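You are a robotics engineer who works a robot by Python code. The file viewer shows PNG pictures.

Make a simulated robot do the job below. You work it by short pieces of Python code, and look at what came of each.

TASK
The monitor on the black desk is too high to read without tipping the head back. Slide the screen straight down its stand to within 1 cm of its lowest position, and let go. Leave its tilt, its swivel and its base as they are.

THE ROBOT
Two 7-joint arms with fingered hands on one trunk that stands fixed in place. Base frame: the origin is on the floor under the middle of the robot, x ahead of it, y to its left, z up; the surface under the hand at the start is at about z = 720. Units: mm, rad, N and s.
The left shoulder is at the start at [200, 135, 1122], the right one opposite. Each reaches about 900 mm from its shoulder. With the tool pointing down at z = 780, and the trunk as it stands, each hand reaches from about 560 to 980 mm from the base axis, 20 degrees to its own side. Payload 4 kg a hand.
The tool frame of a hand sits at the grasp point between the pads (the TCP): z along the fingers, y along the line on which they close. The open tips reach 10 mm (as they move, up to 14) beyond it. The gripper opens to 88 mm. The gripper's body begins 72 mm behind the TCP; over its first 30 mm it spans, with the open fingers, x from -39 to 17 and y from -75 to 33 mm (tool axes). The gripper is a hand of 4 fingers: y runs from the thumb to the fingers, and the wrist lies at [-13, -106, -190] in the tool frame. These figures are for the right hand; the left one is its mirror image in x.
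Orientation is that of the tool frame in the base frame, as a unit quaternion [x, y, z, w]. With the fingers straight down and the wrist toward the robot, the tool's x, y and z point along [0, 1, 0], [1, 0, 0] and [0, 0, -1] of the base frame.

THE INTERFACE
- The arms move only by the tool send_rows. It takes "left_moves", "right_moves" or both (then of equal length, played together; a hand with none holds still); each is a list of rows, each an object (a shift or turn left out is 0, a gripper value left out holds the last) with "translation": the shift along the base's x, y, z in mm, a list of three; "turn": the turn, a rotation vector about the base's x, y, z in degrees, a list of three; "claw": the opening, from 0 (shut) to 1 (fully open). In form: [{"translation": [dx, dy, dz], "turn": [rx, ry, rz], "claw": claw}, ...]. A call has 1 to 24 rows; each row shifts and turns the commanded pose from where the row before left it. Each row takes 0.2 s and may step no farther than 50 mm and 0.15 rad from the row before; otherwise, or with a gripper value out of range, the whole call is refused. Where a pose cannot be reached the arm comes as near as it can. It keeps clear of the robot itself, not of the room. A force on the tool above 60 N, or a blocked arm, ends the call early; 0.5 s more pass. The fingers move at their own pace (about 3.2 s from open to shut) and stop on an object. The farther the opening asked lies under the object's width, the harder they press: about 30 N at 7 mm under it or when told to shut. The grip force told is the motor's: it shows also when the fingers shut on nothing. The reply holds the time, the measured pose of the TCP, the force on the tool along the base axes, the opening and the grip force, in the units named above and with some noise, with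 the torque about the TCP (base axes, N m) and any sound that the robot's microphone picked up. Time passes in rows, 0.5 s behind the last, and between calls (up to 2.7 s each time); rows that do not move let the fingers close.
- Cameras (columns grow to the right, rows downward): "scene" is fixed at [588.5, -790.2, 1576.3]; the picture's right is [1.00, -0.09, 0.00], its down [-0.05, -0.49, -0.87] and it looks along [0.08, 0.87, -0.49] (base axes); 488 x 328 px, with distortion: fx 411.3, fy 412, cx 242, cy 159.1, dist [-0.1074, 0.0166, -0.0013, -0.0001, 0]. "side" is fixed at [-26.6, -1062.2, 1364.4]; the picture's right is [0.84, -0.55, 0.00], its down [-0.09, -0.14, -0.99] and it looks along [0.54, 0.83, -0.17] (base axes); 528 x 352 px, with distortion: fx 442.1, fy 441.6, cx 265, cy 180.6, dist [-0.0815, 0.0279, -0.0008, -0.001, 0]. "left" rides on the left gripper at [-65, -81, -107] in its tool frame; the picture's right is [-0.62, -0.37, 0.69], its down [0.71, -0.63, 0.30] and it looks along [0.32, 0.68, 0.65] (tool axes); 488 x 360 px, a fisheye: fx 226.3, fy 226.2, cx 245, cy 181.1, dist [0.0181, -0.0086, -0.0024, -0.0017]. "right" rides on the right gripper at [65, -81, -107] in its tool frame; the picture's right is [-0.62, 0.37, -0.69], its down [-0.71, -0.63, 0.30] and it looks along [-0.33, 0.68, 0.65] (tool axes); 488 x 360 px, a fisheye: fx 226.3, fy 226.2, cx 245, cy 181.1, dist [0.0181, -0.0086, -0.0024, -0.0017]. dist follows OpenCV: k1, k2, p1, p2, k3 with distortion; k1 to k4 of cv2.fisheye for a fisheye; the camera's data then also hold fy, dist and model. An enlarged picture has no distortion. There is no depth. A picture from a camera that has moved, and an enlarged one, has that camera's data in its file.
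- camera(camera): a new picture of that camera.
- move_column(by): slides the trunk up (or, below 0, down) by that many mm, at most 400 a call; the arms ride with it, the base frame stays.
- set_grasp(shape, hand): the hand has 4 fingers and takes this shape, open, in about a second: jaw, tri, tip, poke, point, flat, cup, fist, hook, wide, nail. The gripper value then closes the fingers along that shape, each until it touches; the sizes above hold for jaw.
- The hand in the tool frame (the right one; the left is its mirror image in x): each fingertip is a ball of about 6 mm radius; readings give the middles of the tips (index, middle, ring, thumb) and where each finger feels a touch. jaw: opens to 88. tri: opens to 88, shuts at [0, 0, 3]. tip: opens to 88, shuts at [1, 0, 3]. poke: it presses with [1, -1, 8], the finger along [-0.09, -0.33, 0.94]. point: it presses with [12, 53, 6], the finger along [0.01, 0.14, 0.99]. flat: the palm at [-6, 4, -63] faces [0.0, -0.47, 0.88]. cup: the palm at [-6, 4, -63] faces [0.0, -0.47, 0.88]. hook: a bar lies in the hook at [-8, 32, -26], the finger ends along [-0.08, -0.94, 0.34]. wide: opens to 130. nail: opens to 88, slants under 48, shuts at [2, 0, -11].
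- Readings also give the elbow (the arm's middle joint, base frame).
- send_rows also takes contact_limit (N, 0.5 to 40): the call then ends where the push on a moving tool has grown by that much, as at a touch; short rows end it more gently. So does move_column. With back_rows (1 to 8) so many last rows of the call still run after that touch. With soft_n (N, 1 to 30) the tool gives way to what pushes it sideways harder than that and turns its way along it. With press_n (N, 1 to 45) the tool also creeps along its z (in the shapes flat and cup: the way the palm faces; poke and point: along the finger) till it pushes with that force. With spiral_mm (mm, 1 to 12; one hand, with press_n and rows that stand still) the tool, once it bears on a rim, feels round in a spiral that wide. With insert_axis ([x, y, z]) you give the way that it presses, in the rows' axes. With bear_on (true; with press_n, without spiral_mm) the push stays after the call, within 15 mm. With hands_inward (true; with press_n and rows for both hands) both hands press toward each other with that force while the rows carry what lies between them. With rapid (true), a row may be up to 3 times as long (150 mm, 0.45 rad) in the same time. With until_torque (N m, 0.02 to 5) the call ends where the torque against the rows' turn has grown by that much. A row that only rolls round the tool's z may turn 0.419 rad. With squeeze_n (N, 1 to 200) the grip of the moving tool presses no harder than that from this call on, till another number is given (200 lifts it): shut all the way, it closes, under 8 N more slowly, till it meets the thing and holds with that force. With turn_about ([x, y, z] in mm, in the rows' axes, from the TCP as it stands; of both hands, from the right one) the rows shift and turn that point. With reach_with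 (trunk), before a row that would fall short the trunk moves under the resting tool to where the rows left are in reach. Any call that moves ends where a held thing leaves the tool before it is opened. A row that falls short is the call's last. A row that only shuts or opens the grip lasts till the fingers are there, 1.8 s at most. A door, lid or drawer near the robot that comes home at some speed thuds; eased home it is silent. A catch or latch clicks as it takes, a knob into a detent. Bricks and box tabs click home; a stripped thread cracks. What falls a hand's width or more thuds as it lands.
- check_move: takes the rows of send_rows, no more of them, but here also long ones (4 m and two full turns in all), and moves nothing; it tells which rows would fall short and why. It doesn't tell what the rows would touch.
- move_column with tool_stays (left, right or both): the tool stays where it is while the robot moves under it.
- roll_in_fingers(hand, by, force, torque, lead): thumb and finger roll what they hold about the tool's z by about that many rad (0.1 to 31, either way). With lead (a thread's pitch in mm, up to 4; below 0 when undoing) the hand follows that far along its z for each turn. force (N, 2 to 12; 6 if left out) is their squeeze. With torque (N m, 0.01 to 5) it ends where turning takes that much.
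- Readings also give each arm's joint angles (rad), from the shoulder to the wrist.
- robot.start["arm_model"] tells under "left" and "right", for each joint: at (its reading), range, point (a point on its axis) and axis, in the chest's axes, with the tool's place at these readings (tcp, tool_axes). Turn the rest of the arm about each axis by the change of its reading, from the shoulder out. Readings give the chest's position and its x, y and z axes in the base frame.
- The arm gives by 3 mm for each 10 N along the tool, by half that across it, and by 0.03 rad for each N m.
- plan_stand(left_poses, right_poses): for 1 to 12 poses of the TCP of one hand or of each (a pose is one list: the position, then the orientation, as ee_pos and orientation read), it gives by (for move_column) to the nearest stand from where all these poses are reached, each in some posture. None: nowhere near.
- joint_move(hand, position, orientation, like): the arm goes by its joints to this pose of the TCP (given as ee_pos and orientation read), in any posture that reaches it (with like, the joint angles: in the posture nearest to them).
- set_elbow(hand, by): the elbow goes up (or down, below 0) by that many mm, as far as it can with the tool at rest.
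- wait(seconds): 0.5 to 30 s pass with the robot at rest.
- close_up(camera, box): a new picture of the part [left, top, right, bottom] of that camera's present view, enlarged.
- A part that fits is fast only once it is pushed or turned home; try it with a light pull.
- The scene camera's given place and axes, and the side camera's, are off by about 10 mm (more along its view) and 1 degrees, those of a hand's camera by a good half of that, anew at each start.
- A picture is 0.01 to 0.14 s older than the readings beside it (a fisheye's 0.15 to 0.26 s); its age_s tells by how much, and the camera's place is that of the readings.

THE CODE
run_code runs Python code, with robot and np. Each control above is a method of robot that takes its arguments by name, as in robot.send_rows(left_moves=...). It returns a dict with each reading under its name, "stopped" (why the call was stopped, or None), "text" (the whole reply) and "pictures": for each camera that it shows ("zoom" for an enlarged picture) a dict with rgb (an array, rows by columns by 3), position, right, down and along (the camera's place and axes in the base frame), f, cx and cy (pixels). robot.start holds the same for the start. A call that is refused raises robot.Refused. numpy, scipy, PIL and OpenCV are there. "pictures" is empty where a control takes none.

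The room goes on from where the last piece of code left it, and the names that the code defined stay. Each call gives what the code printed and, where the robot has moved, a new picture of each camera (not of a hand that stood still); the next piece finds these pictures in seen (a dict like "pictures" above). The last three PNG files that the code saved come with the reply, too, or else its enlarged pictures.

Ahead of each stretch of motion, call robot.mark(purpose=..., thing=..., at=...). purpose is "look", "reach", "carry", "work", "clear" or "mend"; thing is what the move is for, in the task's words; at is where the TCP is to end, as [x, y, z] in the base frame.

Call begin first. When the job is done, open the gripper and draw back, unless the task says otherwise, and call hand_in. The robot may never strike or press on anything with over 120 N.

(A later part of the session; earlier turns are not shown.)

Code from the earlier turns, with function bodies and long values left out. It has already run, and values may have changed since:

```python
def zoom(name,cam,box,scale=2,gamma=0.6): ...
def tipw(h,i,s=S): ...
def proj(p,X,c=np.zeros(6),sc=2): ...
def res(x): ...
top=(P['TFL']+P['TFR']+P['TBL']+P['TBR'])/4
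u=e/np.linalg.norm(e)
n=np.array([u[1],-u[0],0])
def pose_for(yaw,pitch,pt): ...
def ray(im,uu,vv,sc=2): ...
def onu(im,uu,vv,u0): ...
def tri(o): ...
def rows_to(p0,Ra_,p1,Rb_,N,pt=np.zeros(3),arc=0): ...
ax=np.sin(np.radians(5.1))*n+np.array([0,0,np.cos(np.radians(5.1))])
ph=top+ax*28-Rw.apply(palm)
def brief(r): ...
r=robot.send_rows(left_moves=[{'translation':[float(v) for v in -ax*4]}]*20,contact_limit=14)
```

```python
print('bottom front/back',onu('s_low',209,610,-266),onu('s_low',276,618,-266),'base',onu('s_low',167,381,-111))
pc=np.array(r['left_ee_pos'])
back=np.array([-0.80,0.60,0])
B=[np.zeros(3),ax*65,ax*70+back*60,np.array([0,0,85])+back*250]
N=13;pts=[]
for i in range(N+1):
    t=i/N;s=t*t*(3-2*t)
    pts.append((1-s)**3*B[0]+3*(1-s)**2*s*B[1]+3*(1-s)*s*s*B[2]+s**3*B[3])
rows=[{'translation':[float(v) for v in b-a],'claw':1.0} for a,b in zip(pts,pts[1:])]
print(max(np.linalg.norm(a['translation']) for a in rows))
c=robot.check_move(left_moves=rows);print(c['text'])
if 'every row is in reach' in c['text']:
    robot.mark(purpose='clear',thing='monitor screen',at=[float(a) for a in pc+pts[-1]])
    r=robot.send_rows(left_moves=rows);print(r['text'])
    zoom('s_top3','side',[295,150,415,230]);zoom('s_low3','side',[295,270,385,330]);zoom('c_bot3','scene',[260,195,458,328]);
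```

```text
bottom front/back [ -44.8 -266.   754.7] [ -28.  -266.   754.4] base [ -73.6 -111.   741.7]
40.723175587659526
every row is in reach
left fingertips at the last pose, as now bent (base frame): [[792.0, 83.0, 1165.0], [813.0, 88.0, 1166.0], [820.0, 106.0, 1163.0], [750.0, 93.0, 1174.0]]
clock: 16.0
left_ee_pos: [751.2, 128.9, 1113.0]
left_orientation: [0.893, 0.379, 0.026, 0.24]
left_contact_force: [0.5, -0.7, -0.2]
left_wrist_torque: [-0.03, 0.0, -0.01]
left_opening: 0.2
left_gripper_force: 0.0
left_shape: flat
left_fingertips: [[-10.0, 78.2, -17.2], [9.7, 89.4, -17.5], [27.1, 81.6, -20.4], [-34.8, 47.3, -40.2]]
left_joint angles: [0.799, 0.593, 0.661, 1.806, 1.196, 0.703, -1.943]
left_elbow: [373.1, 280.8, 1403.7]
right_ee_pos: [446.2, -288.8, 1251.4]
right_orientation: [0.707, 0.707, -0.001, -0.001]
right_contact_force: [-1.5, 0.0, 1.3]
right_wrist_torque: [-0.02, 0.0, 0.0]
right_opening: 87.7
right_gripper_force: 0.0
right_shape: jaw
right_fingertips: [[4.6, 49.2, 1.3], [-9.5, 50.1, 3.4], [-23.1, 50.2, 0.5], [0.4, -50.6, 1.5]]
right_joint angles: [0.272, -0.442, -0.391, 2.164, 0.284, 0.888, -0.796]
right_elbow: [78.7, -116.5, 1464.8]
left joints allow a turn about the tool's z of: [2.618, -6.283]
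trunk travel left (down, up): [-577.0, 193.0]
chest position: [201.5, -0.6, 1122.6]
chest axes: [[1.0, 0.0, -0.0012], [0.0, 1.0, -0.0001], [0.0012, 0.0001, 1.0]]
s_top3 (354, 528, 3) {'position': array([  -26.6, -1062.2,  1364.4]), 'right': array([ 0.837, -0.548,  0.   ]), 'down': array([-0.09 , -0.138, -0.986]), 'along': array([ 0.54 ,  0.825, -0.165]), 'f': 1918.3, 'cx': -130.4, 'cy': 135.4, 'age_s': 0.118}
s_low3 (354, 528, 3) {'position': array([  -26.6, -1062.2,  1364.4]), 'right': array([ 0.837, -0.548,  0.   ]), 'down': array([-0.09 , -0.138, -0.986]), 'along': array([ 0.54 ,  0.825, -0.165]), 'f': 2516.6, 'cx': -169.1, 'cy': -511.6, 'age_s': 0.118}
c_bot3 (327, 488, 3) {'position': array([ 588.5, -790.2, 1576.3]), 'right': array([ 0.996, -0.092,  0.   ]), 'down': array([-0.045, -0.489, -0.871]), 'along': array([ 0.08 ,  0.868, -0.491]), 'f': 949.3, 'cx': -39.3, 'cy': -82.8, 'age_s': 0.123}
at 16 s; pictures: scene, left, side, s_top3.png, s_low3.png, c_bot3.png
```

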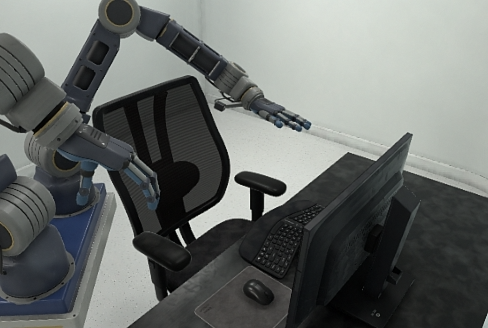

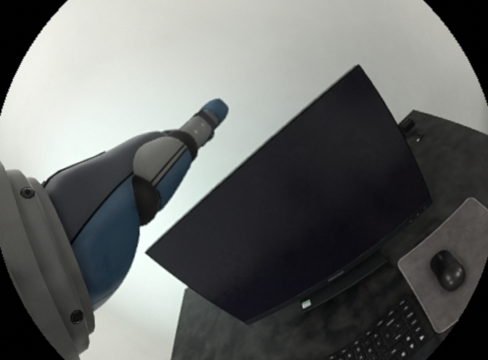

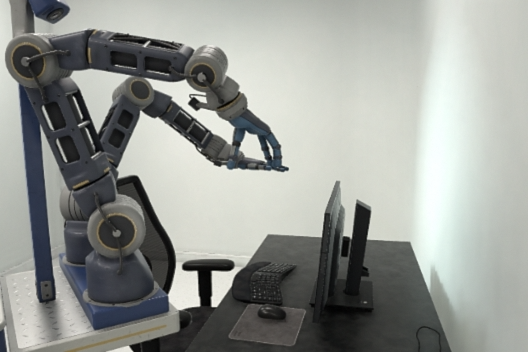

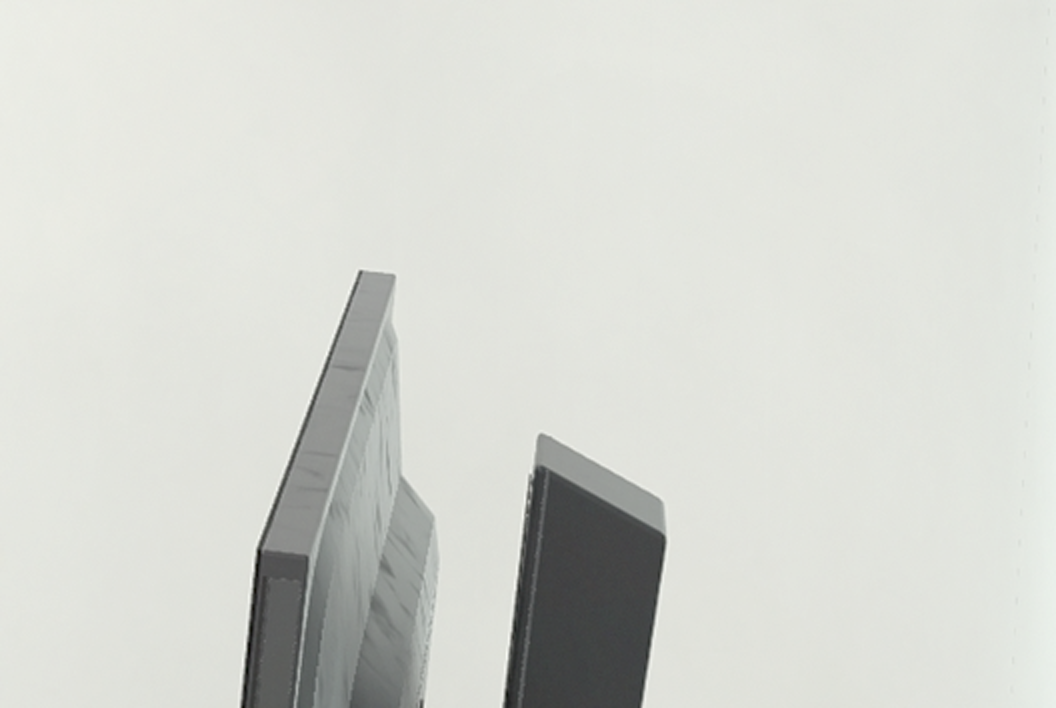

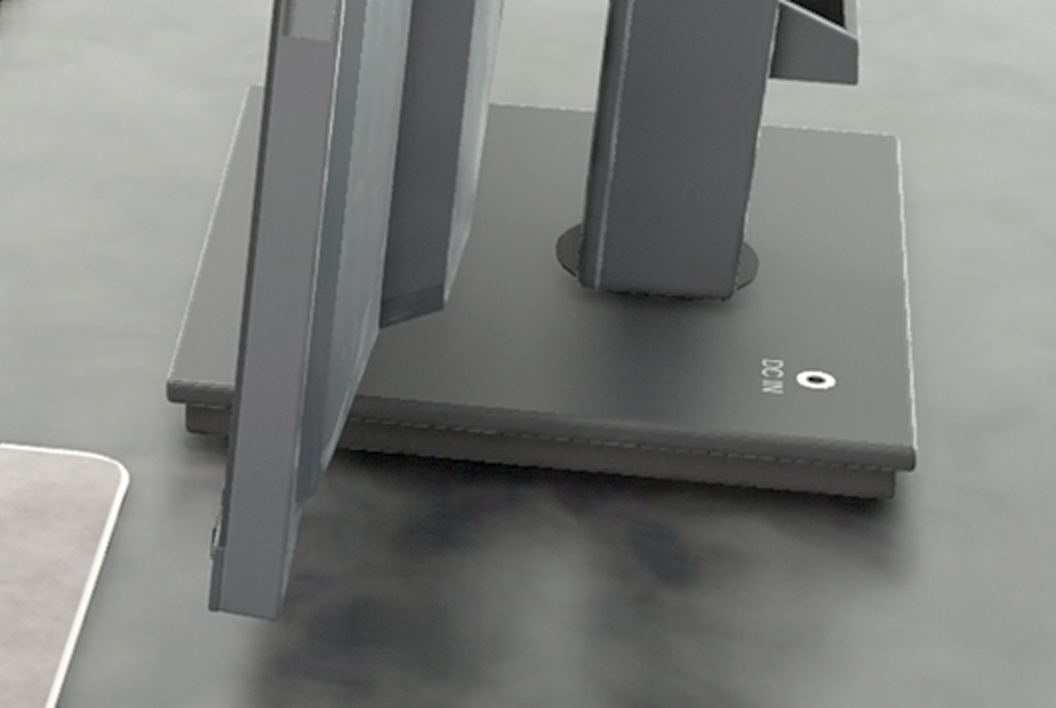

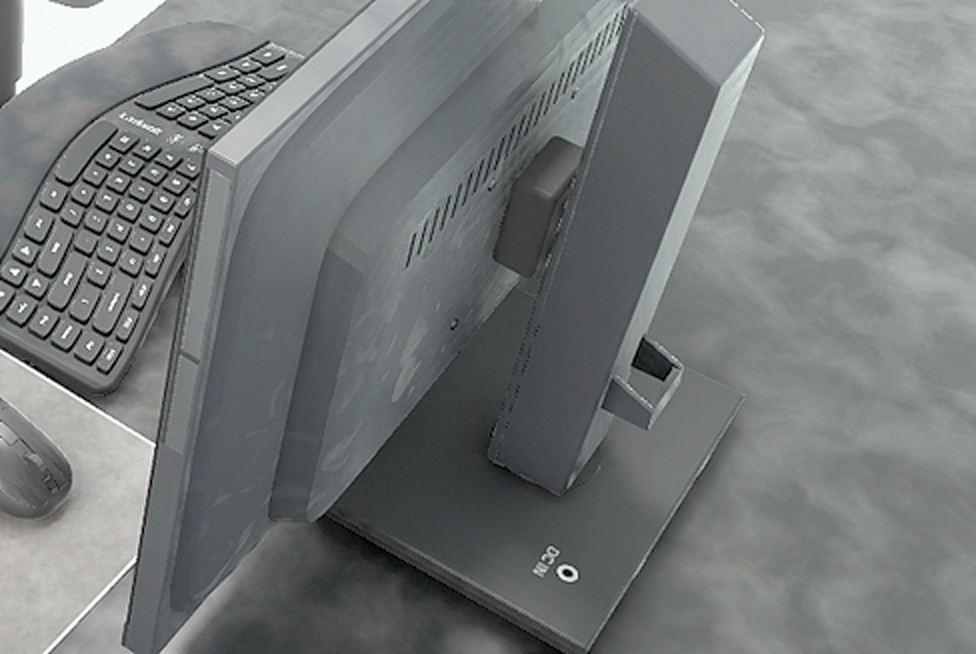

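Request:
hand_in()

```text
Handed in.
```

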